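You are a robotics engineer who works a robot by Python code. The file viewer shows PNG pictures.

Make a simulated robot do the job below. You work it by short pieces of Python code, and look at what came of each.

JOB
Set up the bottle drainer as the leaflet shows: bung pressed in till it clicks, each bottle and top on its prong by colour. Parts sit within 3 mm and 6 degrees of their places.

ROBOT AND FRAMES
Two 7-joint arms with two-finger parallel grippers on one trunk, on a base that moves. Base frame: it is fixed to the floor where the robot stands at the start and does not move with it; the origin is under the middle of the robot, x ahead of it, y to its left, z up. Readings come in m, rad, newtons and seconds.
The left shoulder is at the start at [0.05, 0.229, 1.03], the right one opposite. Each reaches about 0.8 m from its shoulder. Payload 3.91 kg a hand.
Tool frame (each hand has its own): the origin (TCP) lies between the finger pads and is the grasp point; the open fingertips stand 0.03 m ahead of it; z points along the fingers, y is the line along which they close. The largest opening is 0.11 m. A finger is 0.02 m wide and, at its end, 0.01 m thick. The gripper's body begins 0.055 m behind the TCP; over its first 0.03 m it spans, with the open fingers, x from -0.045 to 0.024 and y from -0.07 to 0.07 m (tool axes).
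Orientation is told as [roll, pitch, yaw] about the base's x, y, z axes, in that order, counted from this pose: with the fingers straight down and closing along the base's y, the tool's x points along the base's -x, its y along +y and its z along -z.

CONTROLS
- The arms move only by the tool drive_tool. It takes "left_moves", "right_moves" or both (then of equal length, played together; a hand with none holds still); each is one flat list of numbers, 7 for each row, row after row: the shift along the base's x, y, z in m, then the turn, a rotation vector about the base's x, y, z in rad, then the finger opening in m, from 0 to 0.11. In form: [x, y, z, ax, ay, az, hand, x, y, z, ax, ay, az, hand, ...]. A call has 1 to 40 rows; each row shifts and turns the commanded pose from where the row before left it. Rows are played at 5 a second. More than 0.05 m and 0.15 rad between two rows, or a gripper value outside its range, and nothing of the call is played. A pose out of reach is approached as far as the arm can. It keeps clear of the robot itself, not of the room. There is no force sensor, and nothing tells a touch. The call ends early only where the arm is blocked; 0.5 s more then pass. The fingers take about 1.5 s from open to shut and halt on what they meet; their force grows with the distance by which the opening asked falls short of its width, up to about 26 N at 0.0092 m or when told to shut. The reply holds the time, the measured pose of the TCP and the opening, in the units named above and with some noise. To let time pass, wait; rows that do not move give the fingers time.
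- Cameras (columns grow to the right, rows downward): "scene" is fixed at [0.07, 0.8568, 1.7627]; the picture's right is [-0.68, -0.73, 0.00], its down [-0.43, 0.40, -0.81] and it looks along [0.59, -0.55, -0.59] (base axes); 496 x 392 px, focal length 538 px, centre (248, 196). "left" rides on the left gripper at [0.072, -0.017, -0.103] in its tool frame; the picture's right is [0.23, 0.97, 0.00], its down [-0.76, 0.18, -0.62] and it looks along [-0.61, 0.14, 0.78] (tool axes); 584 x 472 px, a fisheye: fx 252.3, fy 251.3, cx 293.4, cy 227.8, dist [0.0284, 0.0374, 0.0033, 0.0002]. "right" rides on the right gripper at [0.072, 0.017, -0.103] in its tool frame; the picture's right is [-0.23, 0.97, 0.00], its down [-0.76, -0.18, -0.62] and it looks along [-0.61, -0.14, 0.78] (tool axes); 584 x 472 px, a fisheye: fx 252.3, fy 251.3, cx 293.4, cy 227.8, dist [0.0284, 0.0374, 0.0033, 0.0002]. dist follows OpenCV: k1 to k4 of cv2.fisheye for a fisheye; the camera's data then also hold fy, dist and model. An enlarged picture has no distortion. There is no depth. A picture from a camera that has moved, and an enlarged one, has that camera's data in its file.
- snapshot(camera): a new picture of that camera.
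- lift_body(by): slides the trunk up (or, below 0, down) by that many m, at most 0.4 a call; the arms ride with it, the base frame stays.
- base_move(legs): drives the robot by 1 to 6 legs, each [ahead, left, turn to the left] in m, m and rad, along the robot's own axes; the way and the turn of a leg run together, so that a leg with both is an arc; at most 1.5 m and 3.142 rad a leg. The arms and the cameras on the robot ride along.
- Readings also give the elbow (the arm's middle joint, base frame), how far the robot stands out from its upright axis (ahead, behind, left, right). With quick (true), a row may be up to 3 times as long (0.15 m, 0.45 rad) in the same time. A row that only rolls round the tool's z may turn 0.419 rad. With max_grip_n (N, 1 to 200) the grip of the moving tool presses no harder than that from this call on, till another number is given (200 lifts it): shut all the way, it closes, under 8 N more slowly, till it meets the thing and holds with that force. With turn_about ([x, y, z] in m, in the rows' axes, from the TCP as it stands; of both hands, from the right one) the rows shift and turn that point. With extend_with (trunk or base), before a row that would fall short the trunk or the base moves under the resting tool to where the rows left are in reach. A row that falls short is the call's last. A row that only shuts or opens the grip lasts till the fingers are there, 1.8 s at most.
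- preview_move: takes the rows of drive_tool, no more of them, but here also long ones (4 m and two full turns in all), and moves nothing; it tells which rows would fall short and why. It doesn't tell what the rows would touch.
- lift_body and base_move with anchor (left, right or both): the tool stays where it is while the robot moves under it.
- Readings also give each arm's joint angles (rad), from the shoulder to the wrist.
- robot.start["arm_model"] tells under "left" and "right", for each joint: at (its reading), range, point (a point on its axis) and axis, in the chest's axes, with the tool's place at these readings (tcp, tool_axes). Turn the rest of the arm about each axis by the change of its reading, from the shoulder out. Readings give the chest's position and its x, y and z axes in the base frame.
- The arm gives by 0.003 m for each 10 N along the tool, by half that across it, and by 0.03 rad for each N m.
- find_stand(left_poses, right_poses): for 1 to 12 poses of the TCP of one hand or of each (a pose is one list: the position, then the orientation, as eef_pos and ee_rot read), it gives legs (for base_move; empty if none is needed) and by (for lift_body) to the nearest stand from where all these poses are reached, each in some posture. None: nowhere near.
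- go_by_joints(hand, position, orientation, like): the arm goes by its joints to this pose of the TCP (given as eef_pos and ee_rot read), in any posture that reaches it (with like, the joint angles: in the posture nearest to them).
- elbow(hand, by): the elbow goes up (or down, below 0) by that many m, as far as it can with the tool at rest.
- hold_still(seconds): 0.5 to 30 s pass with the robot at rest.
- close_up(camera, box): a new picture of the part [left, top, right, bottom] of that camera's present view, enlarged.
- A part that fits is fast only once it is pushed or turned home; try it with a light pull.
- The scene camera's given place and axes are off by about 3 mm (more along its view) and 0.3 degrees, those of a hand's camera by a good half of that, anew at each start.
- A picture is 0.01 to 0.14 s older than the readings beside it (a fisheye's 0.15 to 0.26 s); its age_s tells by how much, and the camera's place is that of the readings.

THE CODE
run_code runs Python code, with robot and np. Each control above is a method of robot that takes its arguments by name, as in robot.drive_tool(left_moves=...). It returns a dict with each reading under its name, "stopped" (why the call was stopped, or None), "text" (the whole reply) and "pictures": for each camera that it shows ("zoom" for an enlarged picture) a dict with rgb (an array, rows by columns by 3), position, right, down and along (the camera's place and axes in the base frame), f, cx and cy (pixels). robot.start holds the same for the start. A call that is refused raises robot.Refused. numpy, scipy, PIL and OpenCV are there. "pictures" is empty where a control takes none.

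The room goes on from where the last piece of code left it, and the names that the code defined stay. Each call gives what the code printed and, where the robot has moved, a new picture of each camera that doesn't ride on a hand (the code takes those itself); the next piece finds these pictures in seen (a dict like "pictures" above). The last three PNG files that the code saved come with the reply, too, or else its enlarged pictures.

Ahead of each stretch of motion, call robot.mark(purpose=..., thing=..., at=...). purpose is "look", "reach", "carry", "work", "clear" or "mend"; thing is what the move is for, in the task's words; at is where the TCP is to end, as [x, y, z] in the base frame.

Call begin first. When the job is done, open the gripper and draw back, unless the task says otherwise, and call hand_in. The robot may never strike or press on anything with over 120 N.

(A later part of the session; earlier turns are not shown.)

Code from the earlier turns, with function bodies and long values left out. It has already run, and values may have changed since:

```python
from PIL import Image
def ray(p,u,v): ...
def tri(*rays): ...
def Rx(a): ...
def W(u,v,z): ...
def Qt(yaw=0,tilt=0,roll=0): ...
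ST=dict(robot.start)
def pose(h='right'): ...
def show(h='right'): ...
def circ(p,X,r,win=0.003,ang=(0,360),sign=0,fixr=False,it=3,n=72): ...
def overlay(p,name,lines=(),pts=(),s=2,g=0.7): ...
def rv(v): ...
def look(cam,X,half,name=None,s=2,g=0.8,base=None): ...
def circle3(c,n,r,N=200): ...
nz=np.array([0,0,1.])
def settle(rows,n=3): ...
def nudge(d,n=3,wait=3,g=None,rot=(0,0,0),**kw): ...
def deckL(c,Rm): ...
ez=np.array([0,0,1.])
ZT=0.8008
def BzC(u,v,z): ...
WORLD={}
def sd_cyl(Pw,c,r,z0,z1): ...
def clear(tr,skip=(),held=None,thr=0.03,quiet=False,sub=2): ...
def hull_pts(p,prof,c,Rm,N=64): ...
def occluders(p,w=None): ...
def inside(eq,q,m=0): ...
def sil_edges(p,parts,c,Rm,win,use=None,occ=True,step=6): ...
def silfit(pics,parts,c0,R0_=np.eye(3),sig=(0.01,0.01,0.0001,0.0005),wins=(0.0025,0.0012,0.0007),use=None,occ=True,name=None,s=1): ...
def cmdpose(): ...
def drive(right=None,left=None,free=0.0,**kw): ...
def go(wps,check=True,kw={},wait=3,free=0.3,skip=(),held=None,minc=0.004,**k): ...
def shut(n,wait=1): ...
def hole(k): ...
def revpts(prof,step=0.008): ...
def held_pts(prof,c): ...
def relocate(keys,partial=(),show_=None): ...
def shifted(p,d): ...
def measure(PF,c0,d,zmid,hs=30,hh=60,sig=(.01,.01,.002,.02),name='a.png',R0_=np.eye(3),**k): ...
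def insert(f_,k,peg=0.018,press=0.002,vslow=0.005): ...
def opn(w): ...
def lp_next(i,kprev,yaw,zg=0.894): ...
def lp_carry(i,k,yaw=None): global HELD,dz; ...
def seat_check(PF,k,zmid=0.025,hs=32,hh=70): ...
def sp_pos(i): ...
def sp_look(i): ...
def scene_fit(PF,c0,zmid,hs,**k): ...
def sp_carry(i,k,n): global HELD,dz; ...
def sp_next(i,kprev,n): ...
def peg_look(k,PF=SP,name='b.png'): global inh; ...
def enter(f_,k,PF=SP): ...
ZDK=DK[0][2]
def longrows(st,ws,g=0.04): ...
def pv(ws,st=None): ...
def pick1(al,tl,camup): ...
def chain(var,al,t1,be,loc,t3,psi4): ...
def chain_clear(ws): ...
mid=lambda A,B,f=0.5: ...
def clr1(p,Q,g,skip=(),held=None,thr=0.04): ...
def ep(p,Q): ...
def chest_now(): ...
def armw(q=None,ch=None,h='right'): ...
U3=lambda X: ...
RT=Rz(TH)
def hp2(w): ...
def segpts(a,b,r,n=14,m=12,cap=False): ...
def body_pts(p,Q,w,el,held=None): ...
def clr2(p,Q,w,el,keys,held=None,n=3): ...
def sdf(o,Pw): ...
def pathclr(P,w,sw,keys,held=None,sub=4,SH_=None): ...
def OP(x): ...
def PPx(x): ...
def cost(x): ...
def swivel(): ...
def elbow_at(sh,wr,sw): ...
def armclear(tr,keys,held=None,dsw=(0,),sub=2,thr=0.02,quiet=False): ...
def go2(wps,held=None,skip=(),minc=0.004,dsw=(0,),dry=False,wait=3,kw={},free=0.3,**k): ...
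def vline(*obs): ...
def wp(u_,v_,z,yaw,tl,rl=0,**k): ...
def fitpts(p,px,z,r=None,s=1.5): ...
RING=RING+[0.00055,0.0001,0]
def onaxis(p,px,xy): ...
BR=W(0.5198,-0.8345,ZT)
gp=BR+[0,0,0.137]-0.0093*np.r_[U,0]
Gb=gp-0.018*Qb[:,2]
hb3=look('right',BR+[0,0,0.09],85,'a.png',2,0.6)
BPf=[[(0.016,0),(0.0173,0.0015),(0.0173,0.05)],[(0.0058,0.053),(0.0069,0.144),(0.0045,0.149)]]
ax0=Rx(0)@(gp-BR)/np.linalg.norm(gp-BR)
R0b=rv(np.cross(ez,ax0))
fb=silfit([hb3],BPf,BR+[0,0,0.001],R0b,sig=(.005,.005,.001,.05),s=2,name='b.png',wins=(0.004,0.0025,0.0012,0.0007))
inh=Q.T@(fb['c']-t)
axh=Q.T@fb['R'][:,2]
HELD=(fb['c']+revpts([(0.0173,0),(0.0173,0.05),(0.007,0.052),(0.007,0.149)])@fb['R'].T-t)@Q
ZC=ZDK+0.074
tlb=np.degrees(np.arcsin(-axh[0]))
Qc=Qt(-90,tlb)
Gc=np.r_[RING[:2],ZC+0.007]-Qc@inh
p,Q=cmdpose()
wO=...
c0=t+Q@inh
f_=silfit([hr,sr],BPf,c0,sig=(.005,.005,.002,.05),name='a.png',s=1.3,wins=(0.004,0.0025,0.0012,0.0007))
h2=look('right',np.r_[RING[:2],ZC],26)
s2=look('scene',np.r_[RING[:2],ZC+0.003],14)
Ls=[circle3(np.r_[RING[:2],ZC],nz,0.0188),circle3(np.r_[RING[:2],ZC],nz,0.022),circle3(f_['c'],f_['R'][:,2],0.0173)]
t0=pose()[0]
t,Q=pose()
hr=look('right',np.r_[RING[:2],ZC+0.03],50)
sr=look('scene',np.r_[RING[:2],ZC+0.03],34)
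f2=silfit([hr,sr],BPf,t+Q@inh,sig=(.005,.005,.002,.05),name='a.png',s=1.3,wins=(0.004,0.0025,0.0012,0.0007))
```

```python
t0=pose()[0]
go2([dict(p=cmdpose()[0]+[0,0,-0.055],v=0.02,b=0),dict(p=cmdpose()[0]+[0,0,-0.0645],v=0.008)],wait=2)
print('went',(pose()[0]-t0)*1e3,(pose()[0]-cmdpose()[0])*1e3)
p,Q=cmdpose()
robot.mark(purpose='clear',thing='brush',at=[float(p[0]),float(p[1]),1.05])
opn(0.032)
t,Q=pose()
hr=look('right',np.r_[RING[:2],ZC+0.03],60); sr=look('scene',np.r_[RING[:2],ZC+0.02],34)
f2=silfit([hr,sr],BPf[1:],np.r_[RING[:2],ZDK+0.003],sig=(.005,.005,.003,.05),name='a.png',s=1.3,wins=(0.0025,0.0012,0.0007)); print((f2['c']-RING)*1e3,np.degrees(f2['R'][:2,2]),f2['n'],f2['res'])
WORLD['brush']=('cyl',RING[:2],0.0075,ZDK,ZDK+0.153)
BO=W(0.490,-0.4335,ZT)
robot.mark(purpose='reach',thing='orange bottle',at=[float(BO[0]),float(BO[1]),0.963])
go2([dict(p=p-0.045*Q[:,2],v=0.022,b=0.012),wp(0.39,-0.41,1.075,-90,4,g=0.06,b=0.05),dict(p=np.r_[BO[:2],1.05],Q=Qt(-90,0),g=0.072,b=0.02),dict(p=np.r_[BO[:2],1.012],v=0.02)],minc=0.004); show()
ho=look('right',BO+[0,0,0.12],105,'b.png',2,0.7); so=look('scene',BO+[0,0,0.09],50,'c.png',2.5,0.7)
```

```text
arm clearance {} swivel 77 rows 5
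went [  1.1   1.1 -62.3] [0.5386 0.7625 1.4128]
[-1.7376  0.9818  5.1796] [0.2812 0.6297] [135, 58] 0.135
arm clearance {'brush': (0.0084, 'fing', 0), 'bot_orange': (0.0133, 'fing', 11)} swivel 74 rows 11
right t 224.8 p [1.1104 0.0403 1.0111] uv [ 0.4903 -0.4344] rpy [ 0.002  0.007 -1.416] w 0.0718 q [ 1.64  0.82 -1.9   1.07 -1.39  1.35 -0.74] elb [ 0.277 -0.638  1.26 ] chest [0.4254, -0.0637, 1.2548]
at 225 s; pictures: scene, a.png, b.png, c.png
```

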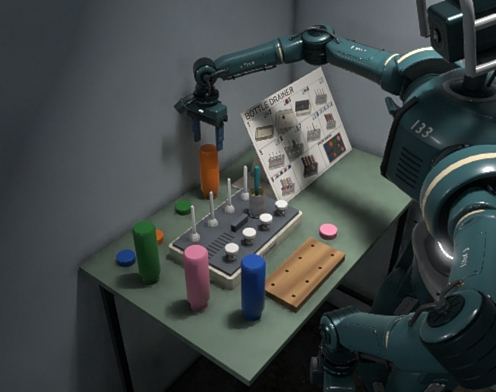

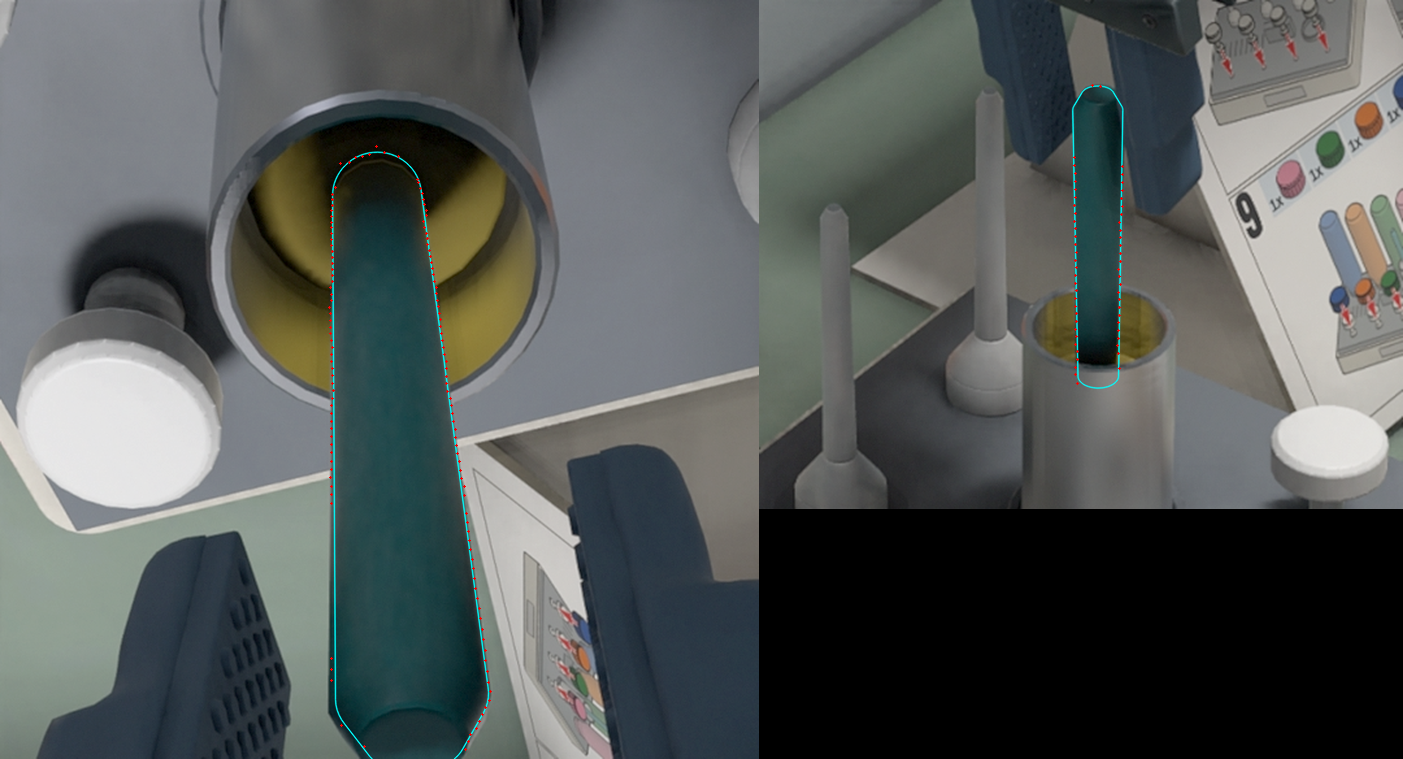

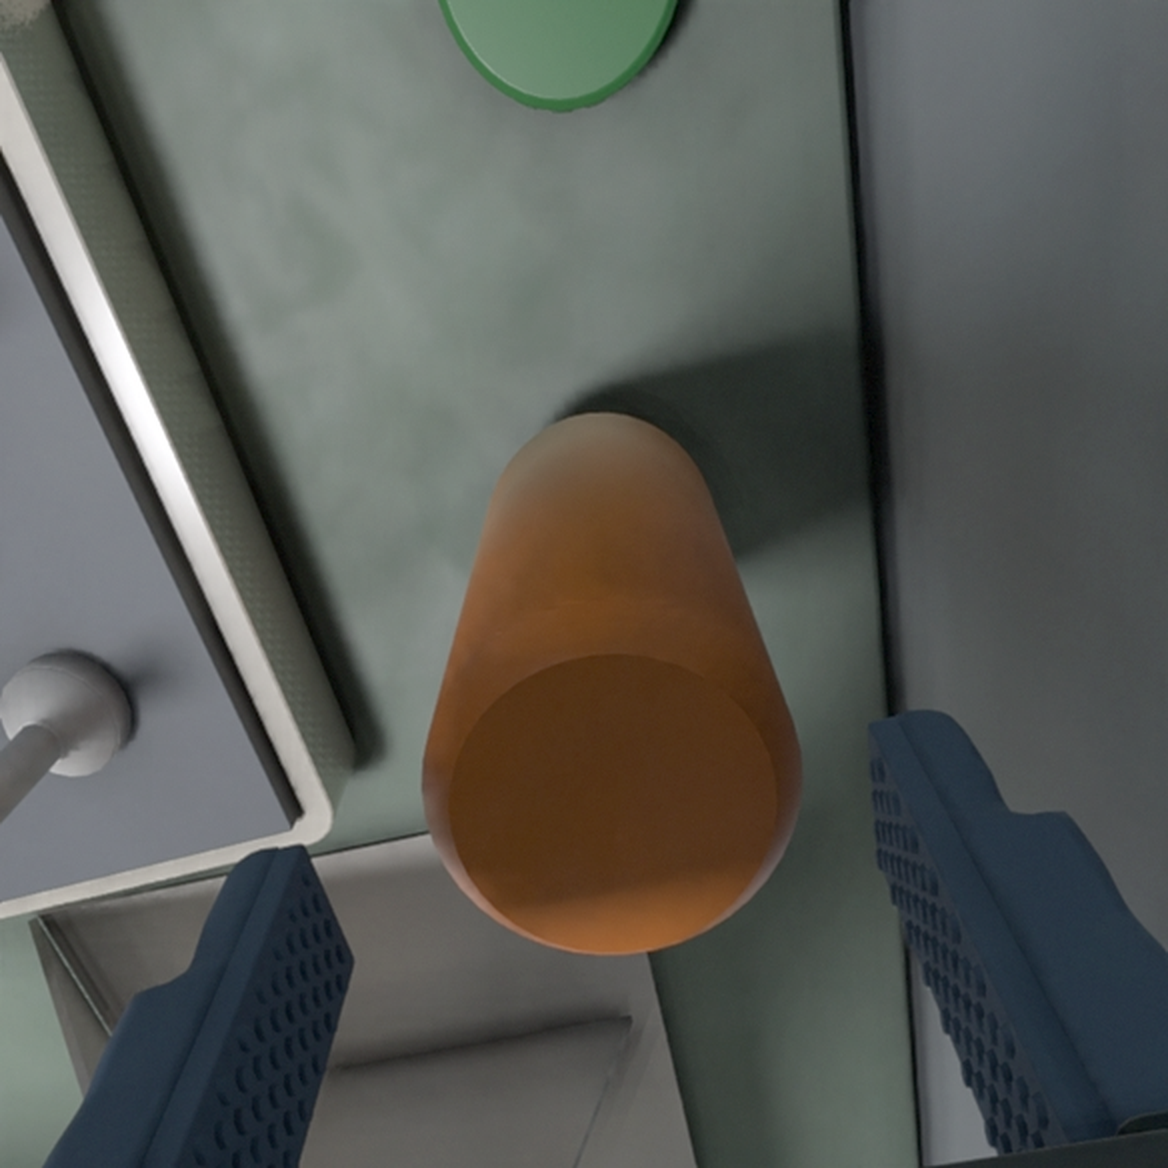

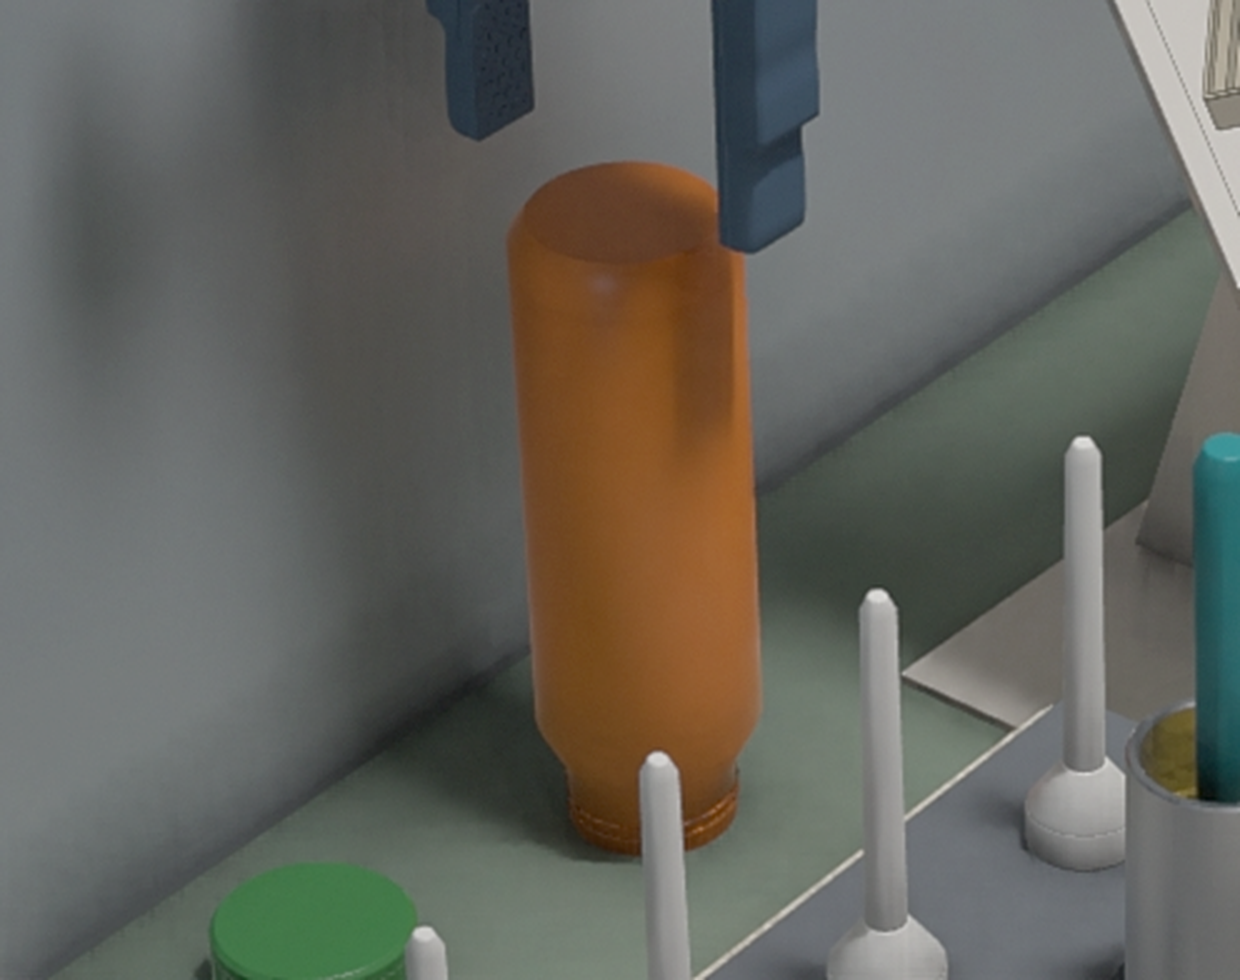

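```python
BT=[[(0.02,0),(0.02,0.018)],[(0.02,0.018),(0.0275,0.031),(0.0275,0.163),(0.0228,0.170)]]
fo=silfit([ho,so],BT,BO,sig=(.005,.005,.002,.0005),name='a.png',s=1.7,wins=(0.004,0.0025,0.0012,0.0007)); print(U3(fo['c']),fo['n'],fo['res'],fo['grow'])
ct=circ(ho,BO+[0,0,0.17],0.0228,win=0.002,ang=(100,260)); print(U3(ct['X']),ct['r'],ct['res'])
X,e=tri(ray(ho,612/2,797/2),ray(so,625/2.5,212/2.5)); print(U3(X),e)
WORLD['cap_green']
```

```text
[ 0.4928 -0.4358  0.7989] [99, 91] 0.197 -0.03
[ 0.4904 -0.432   0.9708] 0.02351937008751436 0.0003547323974670939
[ 0.4927 -0.4344  0.969 ] [0.0011173945847381221, 0.0011173945847384272]
at 225 s; pictures: a.png
```

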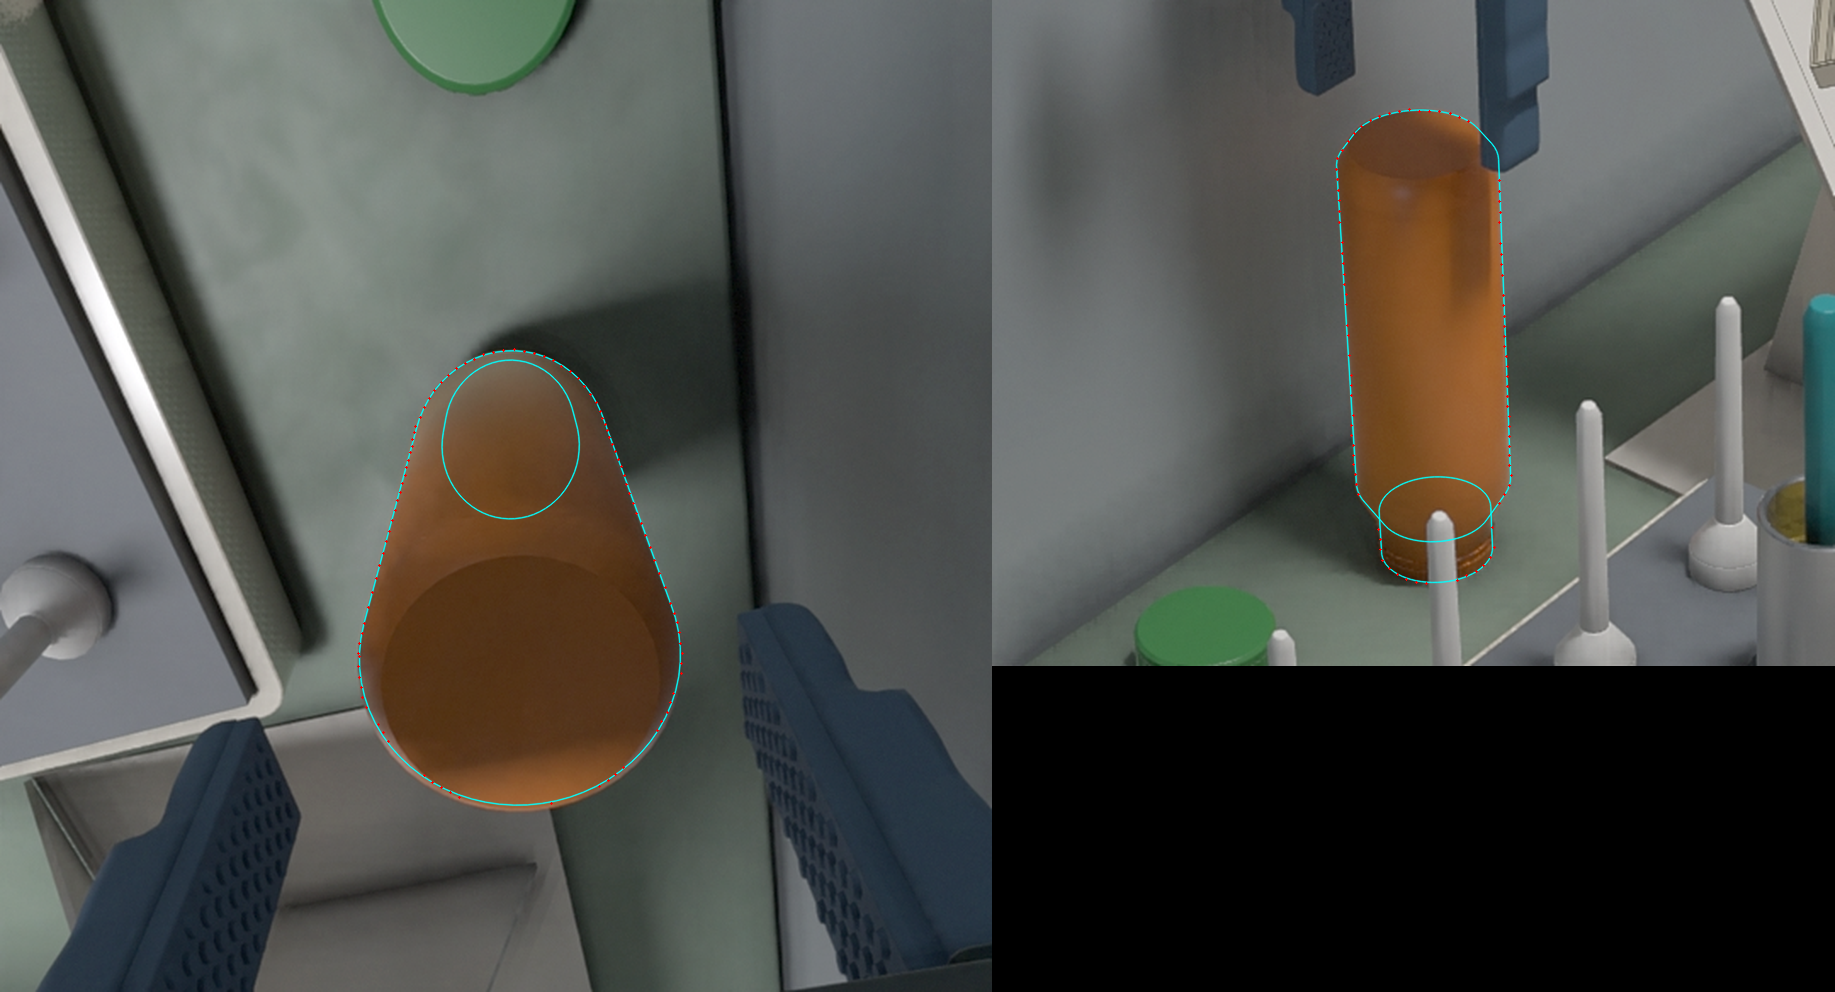

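```python
BTP=[(0.02,0),(0.02,0.018),(0.0275,0.031),(0.0275,0.163),(0.0228,0.170)]
def bottle_grip(B,key):
    global inh,HELD
    Qg=cmdpose()[1]
    go2([dict(p=np.r_[B[:2],0.962],v=0.02)],minc=0.003,wait=2)
    shut(10,wait=1); show()
    if not 0.051<ST['right_gripper_width']<0.058: raise RuntimeError('grip')
    t,Q=pose(); inh=Q.T@(np.r_[B[:2],ZT]-t); inh[1]=0; HELD=inh+revpts(BTP)@Q; WORLD.pop(key); print('inh',inh)
def bottle_look(k):
    H=hole(k); t,Q=pose(); c0=t+Q@inh
    sr=look('scene',c0+[0,0,0.06],56); hr=look('right',c0+[0,0,0.1],100)
    f_=silfit([hr,sr],BT,c0,sig=(.005,.005,.0005,.03),s=1.2,wins=(0.004,0.0025,0.0012,0.0007))
    print('neck-hole',np.round((f_['c']-H)*1e3,1),'tilt',np.degrees(f_['R'][:2,2]),f_['n'],f_['res'],f_['grow'],'in hand',Q.T@(f_['c']-t))
    Image.fromarray(f_['img']).save('a.png'); return f_
BO=W(0.492,-0.4358,ZT); WORLD['bot_orange']=('cyl',BO[:2],0.0278,ZT,0.9715)
bottle_grip(BO,'bot_orange')
p,Q=cmdpose(); H=hole('d1'); Qp=Qt(-90,0); G=H+[0,0,0.109+0.012]-Qp@inh
robot.mark(purpose='carry',thing='orange bottle',at=list(map(float,H-Qp@inh)))
go2([dict(p=p+[0,0,0.06],v=0.025,b=0.03),dict(p=W(0.45,-0.35,G[2]+0.015),b=0.05),dict(p=G+[0,0,0.012],Q=Qp,b=0.008),dict(p=G,v=0.02)],held=HELD,skip=('table',),minc=0.006); show()
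f_=bottle_look('d1')
```

```text
arm clearance {'bot_orange': (0.0067, 'fing', 1)} swivel 75 rows 4
right t 227.7 p [1.1116 0.0394 0.962 ] uv [ 0.4914 -0.4355] rpy [ 0.002  0.007 -1.416] w 0.054 q [ 1.53  0.79 -1.89  1.01 -1.4   1.26 -0.77] elb [ 0.278 -0.631  1.236] chest [0.4254, -0.0637, 1.2548]
inh [-0.0014  0.      0.1612]
arm clearance {'Ld1': (0.0185, 'held', 11)} swivel 73 rows 11
right t 230.6 p [0.954  0.163  1.1303] uv [ 0.3545 -0.2892] rpy [ 0.001 -0.001 -1.416] w 0.054 q [ 1.87  0.61 -1.84  1.39 -1.31  1.53 -0.22] elb [ 0.27  -0.578  1.324] chest [0.4259, -0.0649, 1.2532]
neck-hole [  0.5   0.6 120.1] tilt [-0.3366  0.0528] [108, 62] 0.117 0.01 in hand [-0.0004  0.0007  0.1615]
at 231 s; pictures: scene, a.png
```

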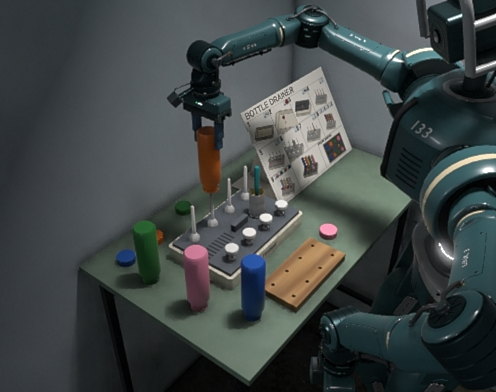

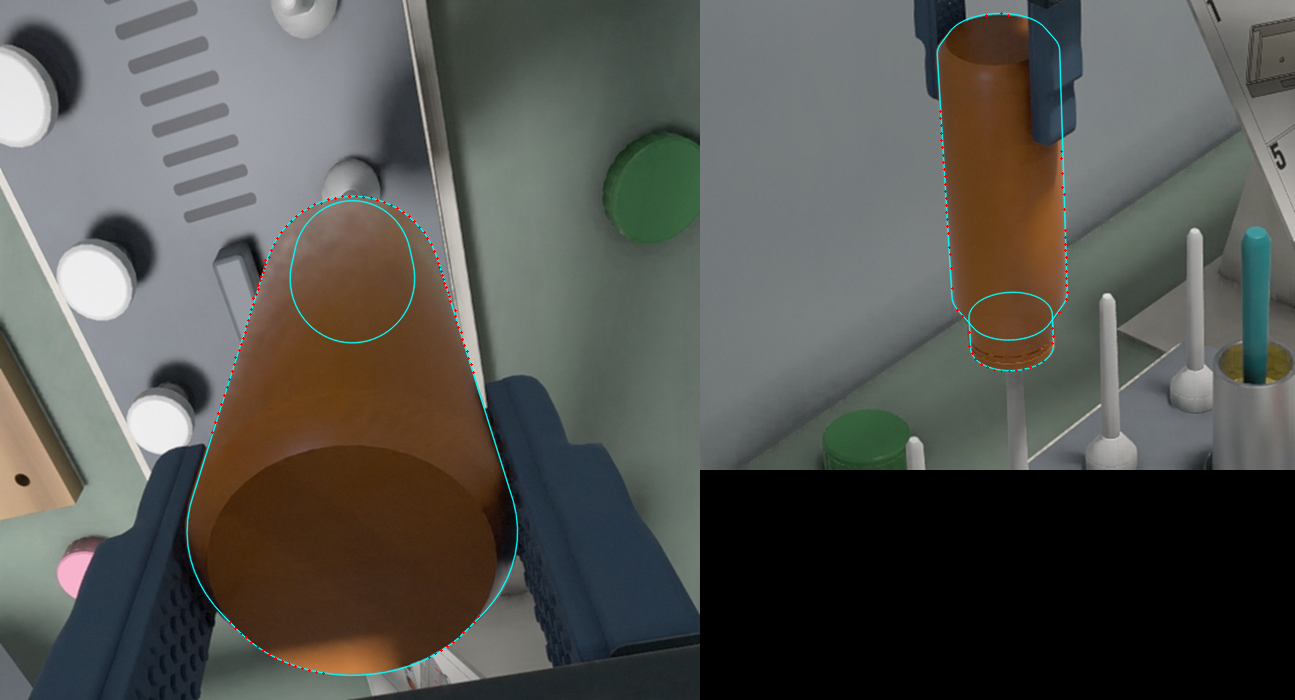

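```python
e=H-f_['c']; p,Q=cmdpose(); t0=pose()[0]
robot.mark(purpose='work',thing='orange bottle',at=list(map(float,t0+e)))
go2([dict(p=p+[e[0]*0.8,e[1]*0.8,-0.02],v=0.025,b=0),dict(p=p+[e[0]*0.8,e[1]*0.8,e[2]+0.025],v=0.03,b=0),dict(p=p+[e[0]*0.8,e[1]*0.8,e[2]+0.0085],v=0.008)],wait=2)
print('went',(pose()[0]-t0)*1e3,'short',(pose()[0]-cmdpose()[0])*1e3)
f2=bottle_look('d1'); s2=look('scene',H+[0,0,0.012],16,'b.png',2,0.6)
```

```text
arm clearance {} swivel 77 rows 7
went [  -1.2    0.4 -113.4] short [-0.656   0.4381 -1.5196]
neck-hole [-0.3  1.2  7.2] tilt [-0.51   -0.0017] [111, 62] 0.131 -0.03 in hand [-0.0002  0.0011  0.161 ]
at 233 s; pictures: scene, a.png, b.png
```

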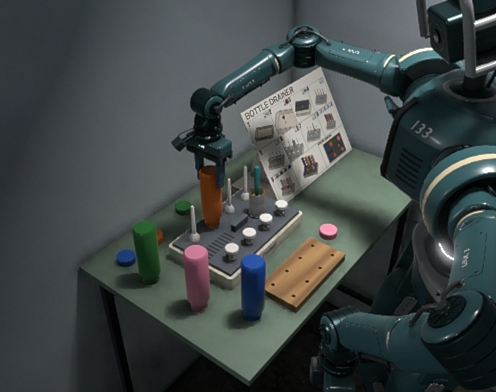

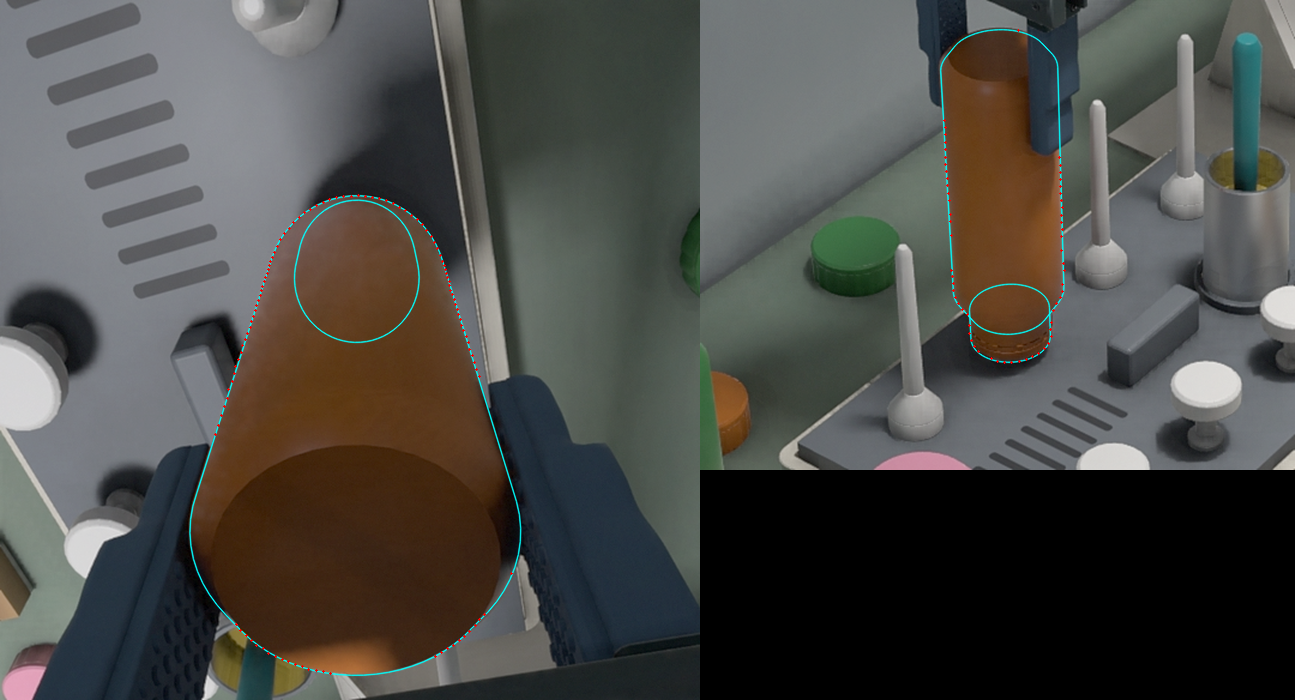

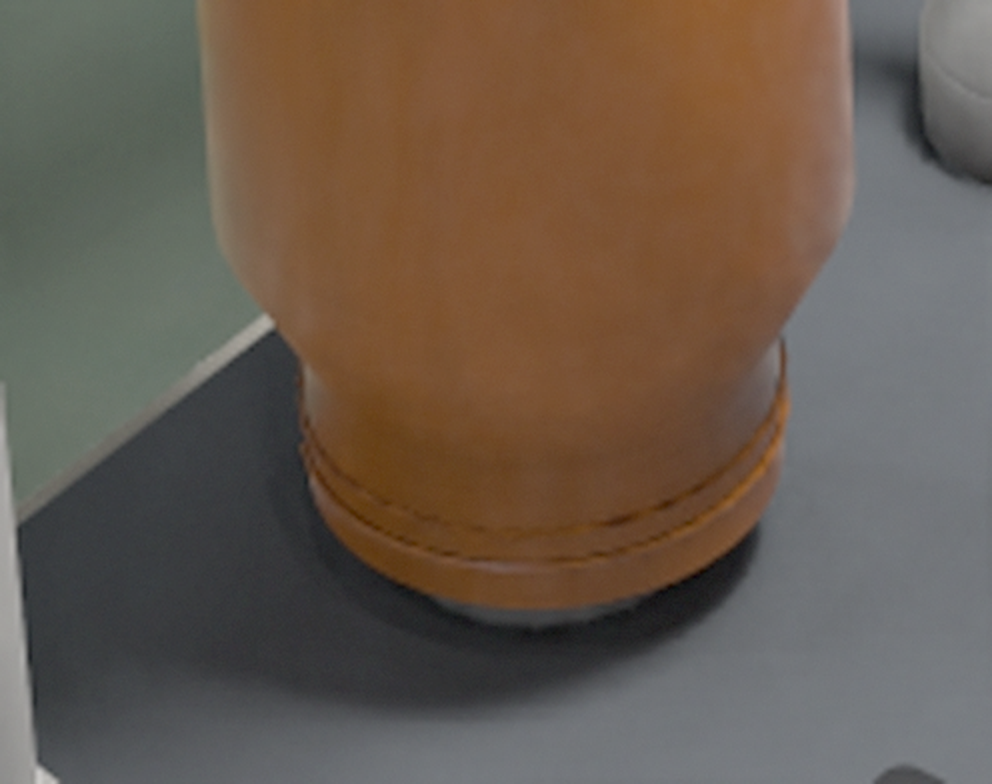

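```python
t0=pose()[0]; d=cmdpose()[0]-t0
nudge([0.0002,-0.0005,-0.0072-0.0008-0.5*d[2]],n=2,wait=2)
print('went',(pose()[0]-t0)*1e3,'short',(pose()[0]-cmdpose()[0])*1e3)
p,Q=cmdpose()
robot.mark(purpose='clear',thing='orange bottle',at=[float(p[0]),float(p[1]),1.07])
opn(0.072)
WORLD['pl_orange']=('cyl',H[:2],0.0278,ZDK,ZDK+0.171)
def placed(k,name='a.png'):
    H=hole(k); sr=look('scene',H+[0,0,0.08],56); hr=look('right',H+[0,0,0.1],100)
    f_=silfit([hr,sr],BT,H,sig=(.005,.005,.002,.03),s=1.2,wins=(0.004,0.0025,0.0012,0.0007),name=name)
    print(k,'neck-hole',np.round((f_['c']-H)*1e3,1),'tilt',np.degrees(f_['R'][:2,2]),f_['n'],f_['res'],f_['grow']); return f_
placed('d1')
BP_={}; ims=[]
for c in ('blue','pink','green'):
    B=np.r_[WORLD['bot_'+c][1],ZT]; sr=look('scene',B+[0,0,0.085],56)
    f_=silfit([sr],BT,B,s=1.2,wins=(0.005,0.0025,0.0012,0.0007)); print(c,U3(f_['c']),U3(B),f_['n'],f_['res'],f_['grow']); BP_[c]=f_['c']; ims.append(f_['img'])
Image.fromarray(np.hstack(ims)).save('b.png')
```

```text
went [ 0.3 -0.6 -6.9] short [-0.556   0.3381  0.3402]
d1 neck-hole [1.2 0.4 1.3] tilt [-0.0391 -0.1889] [137, 38] 0.132 -0.02
blue [ 0.1031 -0.1411  0.8008] [ 0.1028 -0.141   0.8008] [109] 0.173 -0.06
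pink [ 0.221  -0.0863  0.8008] [ 0.2207 -0.0866  0.8008] [113] 0.148 -0.03
green [ 0.374  -0.0756  0.8008] [ 0.3728 -0.0775  0.8008] [92] 0.166 -0.08
at 234 s; pictures: scene, a.png, b.png
```

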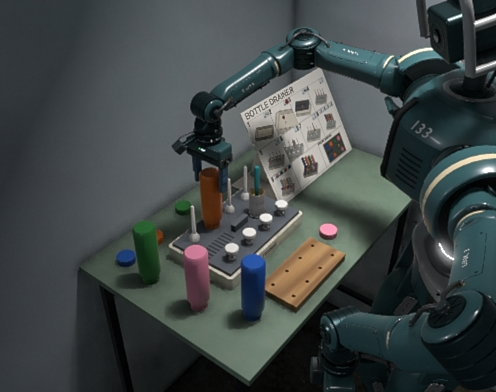

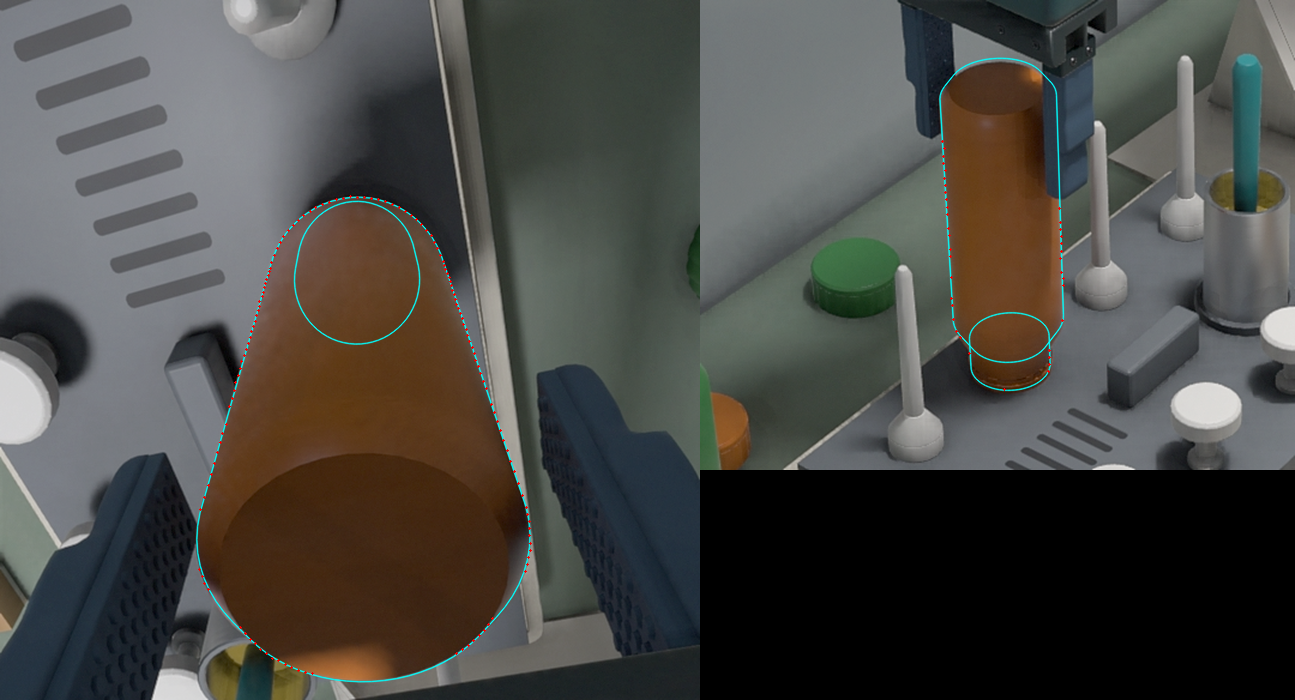

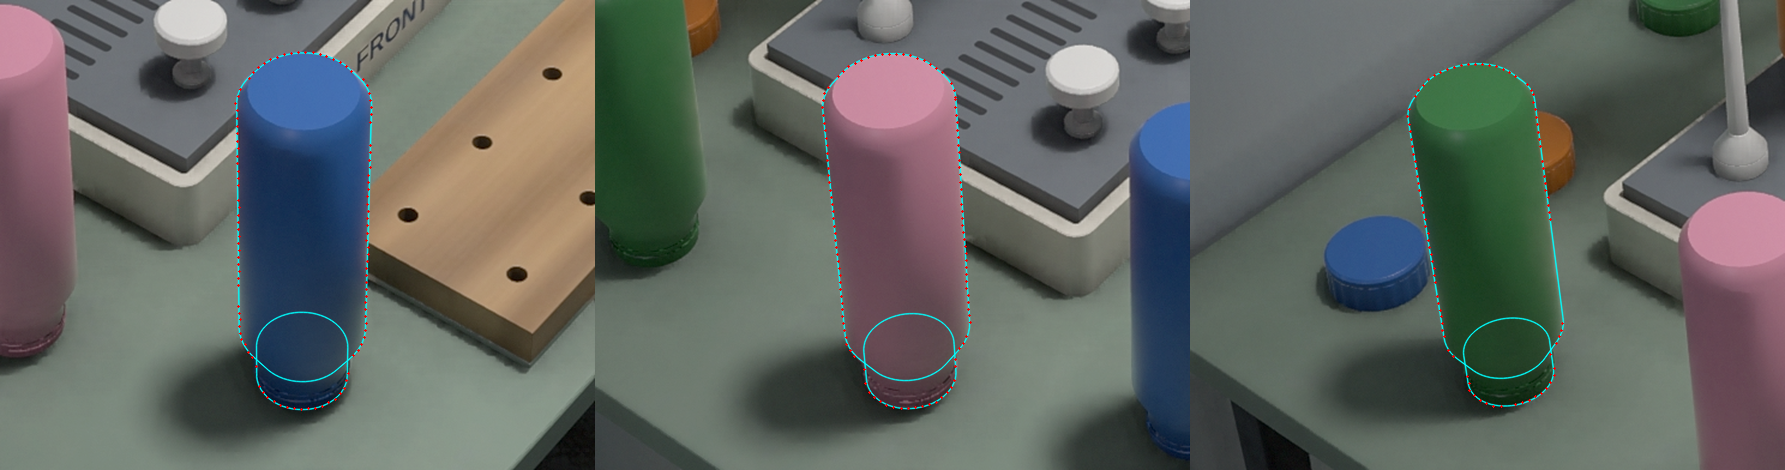

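```python
for c in BP_: WORLD['bot_'+c]=('cyl',BP_[c][:2],0.0278,ZT,0.9715)
def bottle_reach(c,via=(),Qg=None):
    B=BP_[c]; p,Q=cmdpose(); Qg=Qt(-90,0) if Qg is None else Qg
    robot.mark(purpose='reach',thing=c+' bottle',at=[float(B[0]),float(B[1]),0.962])
    go2([dict(p=np.r_[p[:2],1.075],v=0.025,b=0.015)]+list(via)+[dict(p=np.r_[B[:2],1.05],Q=Qg,b=0.025),dict(p=np.r_[B[:2],1.008],v=0.02)],minc=0.005); show()
    ho=look('right',B+[0,0,0.12],105); so=look('scene',B+[0,0,0.09],56)
    f_=silfit([ho,so],BT,B,sig=(.005,.005,.001,.0005),name='a.png',s=1.2,wins=(0.004,0.0025,0.0012,0.0007)); print(U3(f_['c']),U3(B),f_['n'],f_['res'],f_['grow'])
    fh=silfit([ho],BT,f_['c'],sig=(.005,.005,.0003,.0005),s=1); print('hand only',U3(fh['c']),fh['n'],fh['res'])
    B=np.r_[0.5*(f_['c']+fh['c'])[:2],ZT]; WORLD['bot_'+c]=('cyl',B[:2],0.0278,ZT,0.9715); BP_[c]=B; return B
B=bottle_reach('blue')
```

```text
arm clearance {'pl_orange': (0.0075, 'fing', 0), 'bot_blue': (0.0105, 'fing', 14)} swivel 75 rows 14
right t 237.7 p [0.6826 0.2709 1.008 ] uv [ 0.1028 -0.1411] rpy [ 0.002  0.001 -1.416] w 0.0719 q [ 1.68  0.03 -1.87  1.5  -1.44  1.28  0.48] elb [ 0.219 -0.407  1.277] chest [0.426, -0.0632, 1.2521]
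[ 0.1043 -0.1421  0.799 ] [ 0.1031 -0.1411  0.8008] [111, 97] 0.197 0.14
hand only [ 0.1045 -0.1414  0.8011] [118] 0.098
at 238 s; pictures: scene, a.png
```

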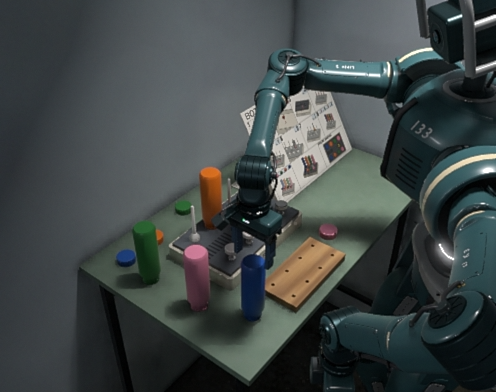

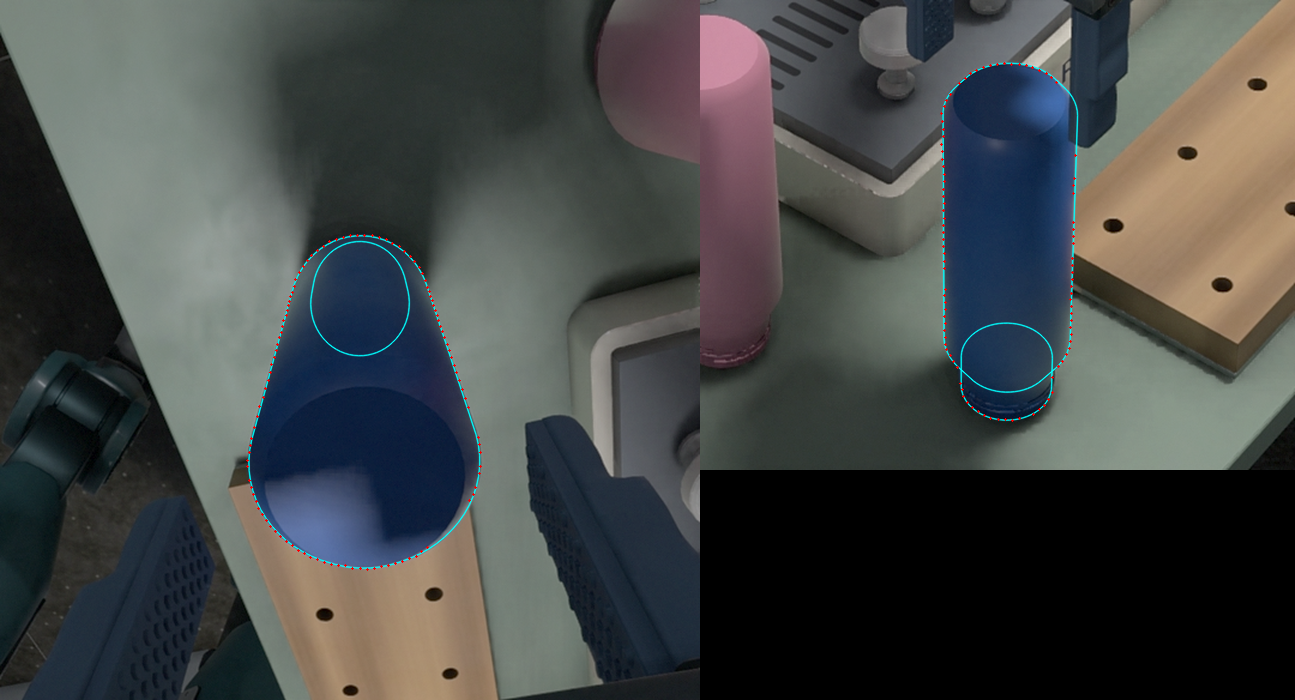

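```python
def bottle_carry(c,k,via):
    p,Q=cmdpose(); H=hole(k); Qp=Qt(-90,0); G=H+[0,0,0.109+0.012]-Qp@inh
    robot.mark(purpose='carry',thing=c+' bottle',at=list(map(float,H-Qp@inh)))
    go2([dict(p=p+[0,0,0.07],v=0.025,b=0.04)]+[dict(p=W(a,b,G[2]+z),b=0.05) for a,b,z in via]+[dict(p=G+[0,0,0.012],Q=Qp,b=0.008),dict(p=G,v=0.02)],held=HELD,skip=('table',),minc=0.008); show()
    return bottle_look(k)
def bottle_set(c,k,f_):
    H=hole(k); e=H-f_['c']; p,Q=cmdpose(); t0=pose()[0]; dz=(p-t0)[2]
    if np.linalg.norm(e[:2])>0.004: raise RuntimeError('off')
    robot.mark(purpose='work',thing=c+' bottle',at=list(map(float,t0+e)))
    q=p+[e[0]*0.8,e[1]*0.8,0]
    go2([dict(p=q+[0,0,-0.02],v=0.025,b=0),dict(p=q+[0,0,e[2]+0.025],v=0.03,b=0),dict(p=q+[0,0,e[2]-0.0005-0.5*dz],v=0.008)],wait=2)
    t=pose()[0]; print('went',(t-t0)*1e3,'of',e*1e3,'short',(t-cmdpose()[0])*1e3)
    f2=bottle_look(k)
    if f2['c'][2]-H[2]>0.003: raise RuntimeError('not down')
    p,Q=cmdpose(); robot.mark(purpose='clear',thing=c+' bottle',at=[float(p[0]),float(p[1]),1.075])
    opn(0.072); WORLD['pl_'+c]=('cyl',H[:2],0.0278,ZDK,ZDK+0.171)
    return placed(k,'b.png')
bottle_grip(B,'bot_blue')
f_=bottle_carry('blue','d0',[(0.22,-0.19,0.005)])
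```

```text
arm clearance {'bot_blue': (0.0071, 'fing', 1)} swivel 73 rows 4
right t 240.6 p [0.6841 0.271  0.9619] uv [ 0.1043 -0.1412] rpy [ 0.002  0.001 -1.416] w 0.0537 q [ 1.6   0.01 -1.93  1.46 -1.5   1.22  0.48] elb [ 0.214 -0.401  1.255] chest [0.426, -0.0632, 1.2521]
inh [-0.0007  0.      0.1611]
arm clearance {'Ld0': (0.0186, 'held', 13), 'pl_orange': (0.0188, 'held', 13)} swivel 73 rows 13
right t 243.9 p [0.9418 0.2356 1.1303] uv [ 0.3536 -0.2156] rpy [ 0.002  0.001 -1.416] w 0.0537 q [ 1.8   0.36 -1.77  1.09 -1.33  1.56 -0.25] elb [ 0.259 -0.5    1.32 ] chest [0.4249, -0.0651, 1.2533]
neck-hole [  1.2   0.2 119.4] tilt [ 0.0003 -0.2912] [102, 65] 0.143 0.07 in hand [-0.0008 -0.0003  0.1623]
at 244 s; pictures: scene, a.png
```

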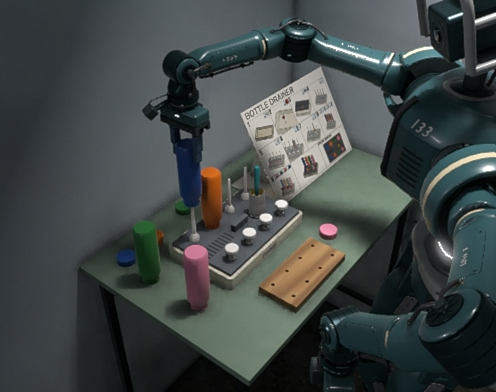

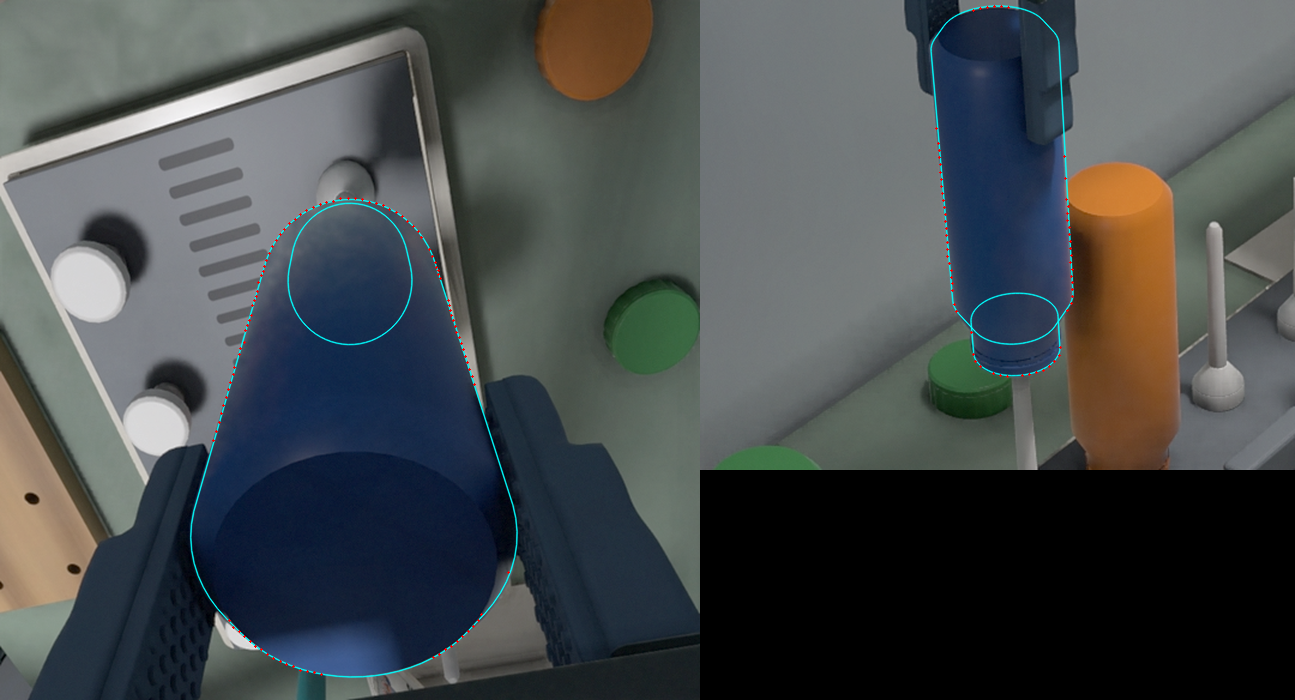

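```python
f2=bottle_set('blue','d0',f_)
B=bottle_reach('pink')
```

```text
arm clearance {} swivel 78 rows 8
went [  -1.9    0.3 -119.3] of [  -1.2425   -0.243  -119.3824] short [-0.0473  0.4544  0.2935]
neck-hole [-0.6 -0.5 -0.9] tilt [ 0.0123 -0.2635] [106, 62] 0.131 0.16 in hand [-0.0012 -0.0002  0.1632]
d0 neck-hole [-0.6 -0.5 -0.9] tilt [ 0.1006 -0.481 ] [125, 65] 0.138 0.22
arm clearance {'pl_blue': (0.0076, 'fing', 0), 'bot_pink': (0.0105, 'fing', 11)} swivel 75 rows 11
right t 249.7 p [0.7908 0.3442 1.0079] uv [ 0.221  -0.0852] rpy [ 0.001 -0.003 -1.416] w 0.0717 q [ 1.58 -0.07 -1.83  0.89 -1.4   1.38 -0.01] elb [ 0.198 -0.38   1.252] chest [0.4249, -0.0651, 1.2528]
[ 0.2228 -0.0874  0.7991] [ 0.221  -0.0863  0.8008] [94, 97] 0.159 0.33
hand only [ 0.2232 -0.086   0.8017] [122] 0.09
at 250 s; pictures: scene, b.png, a.png
```

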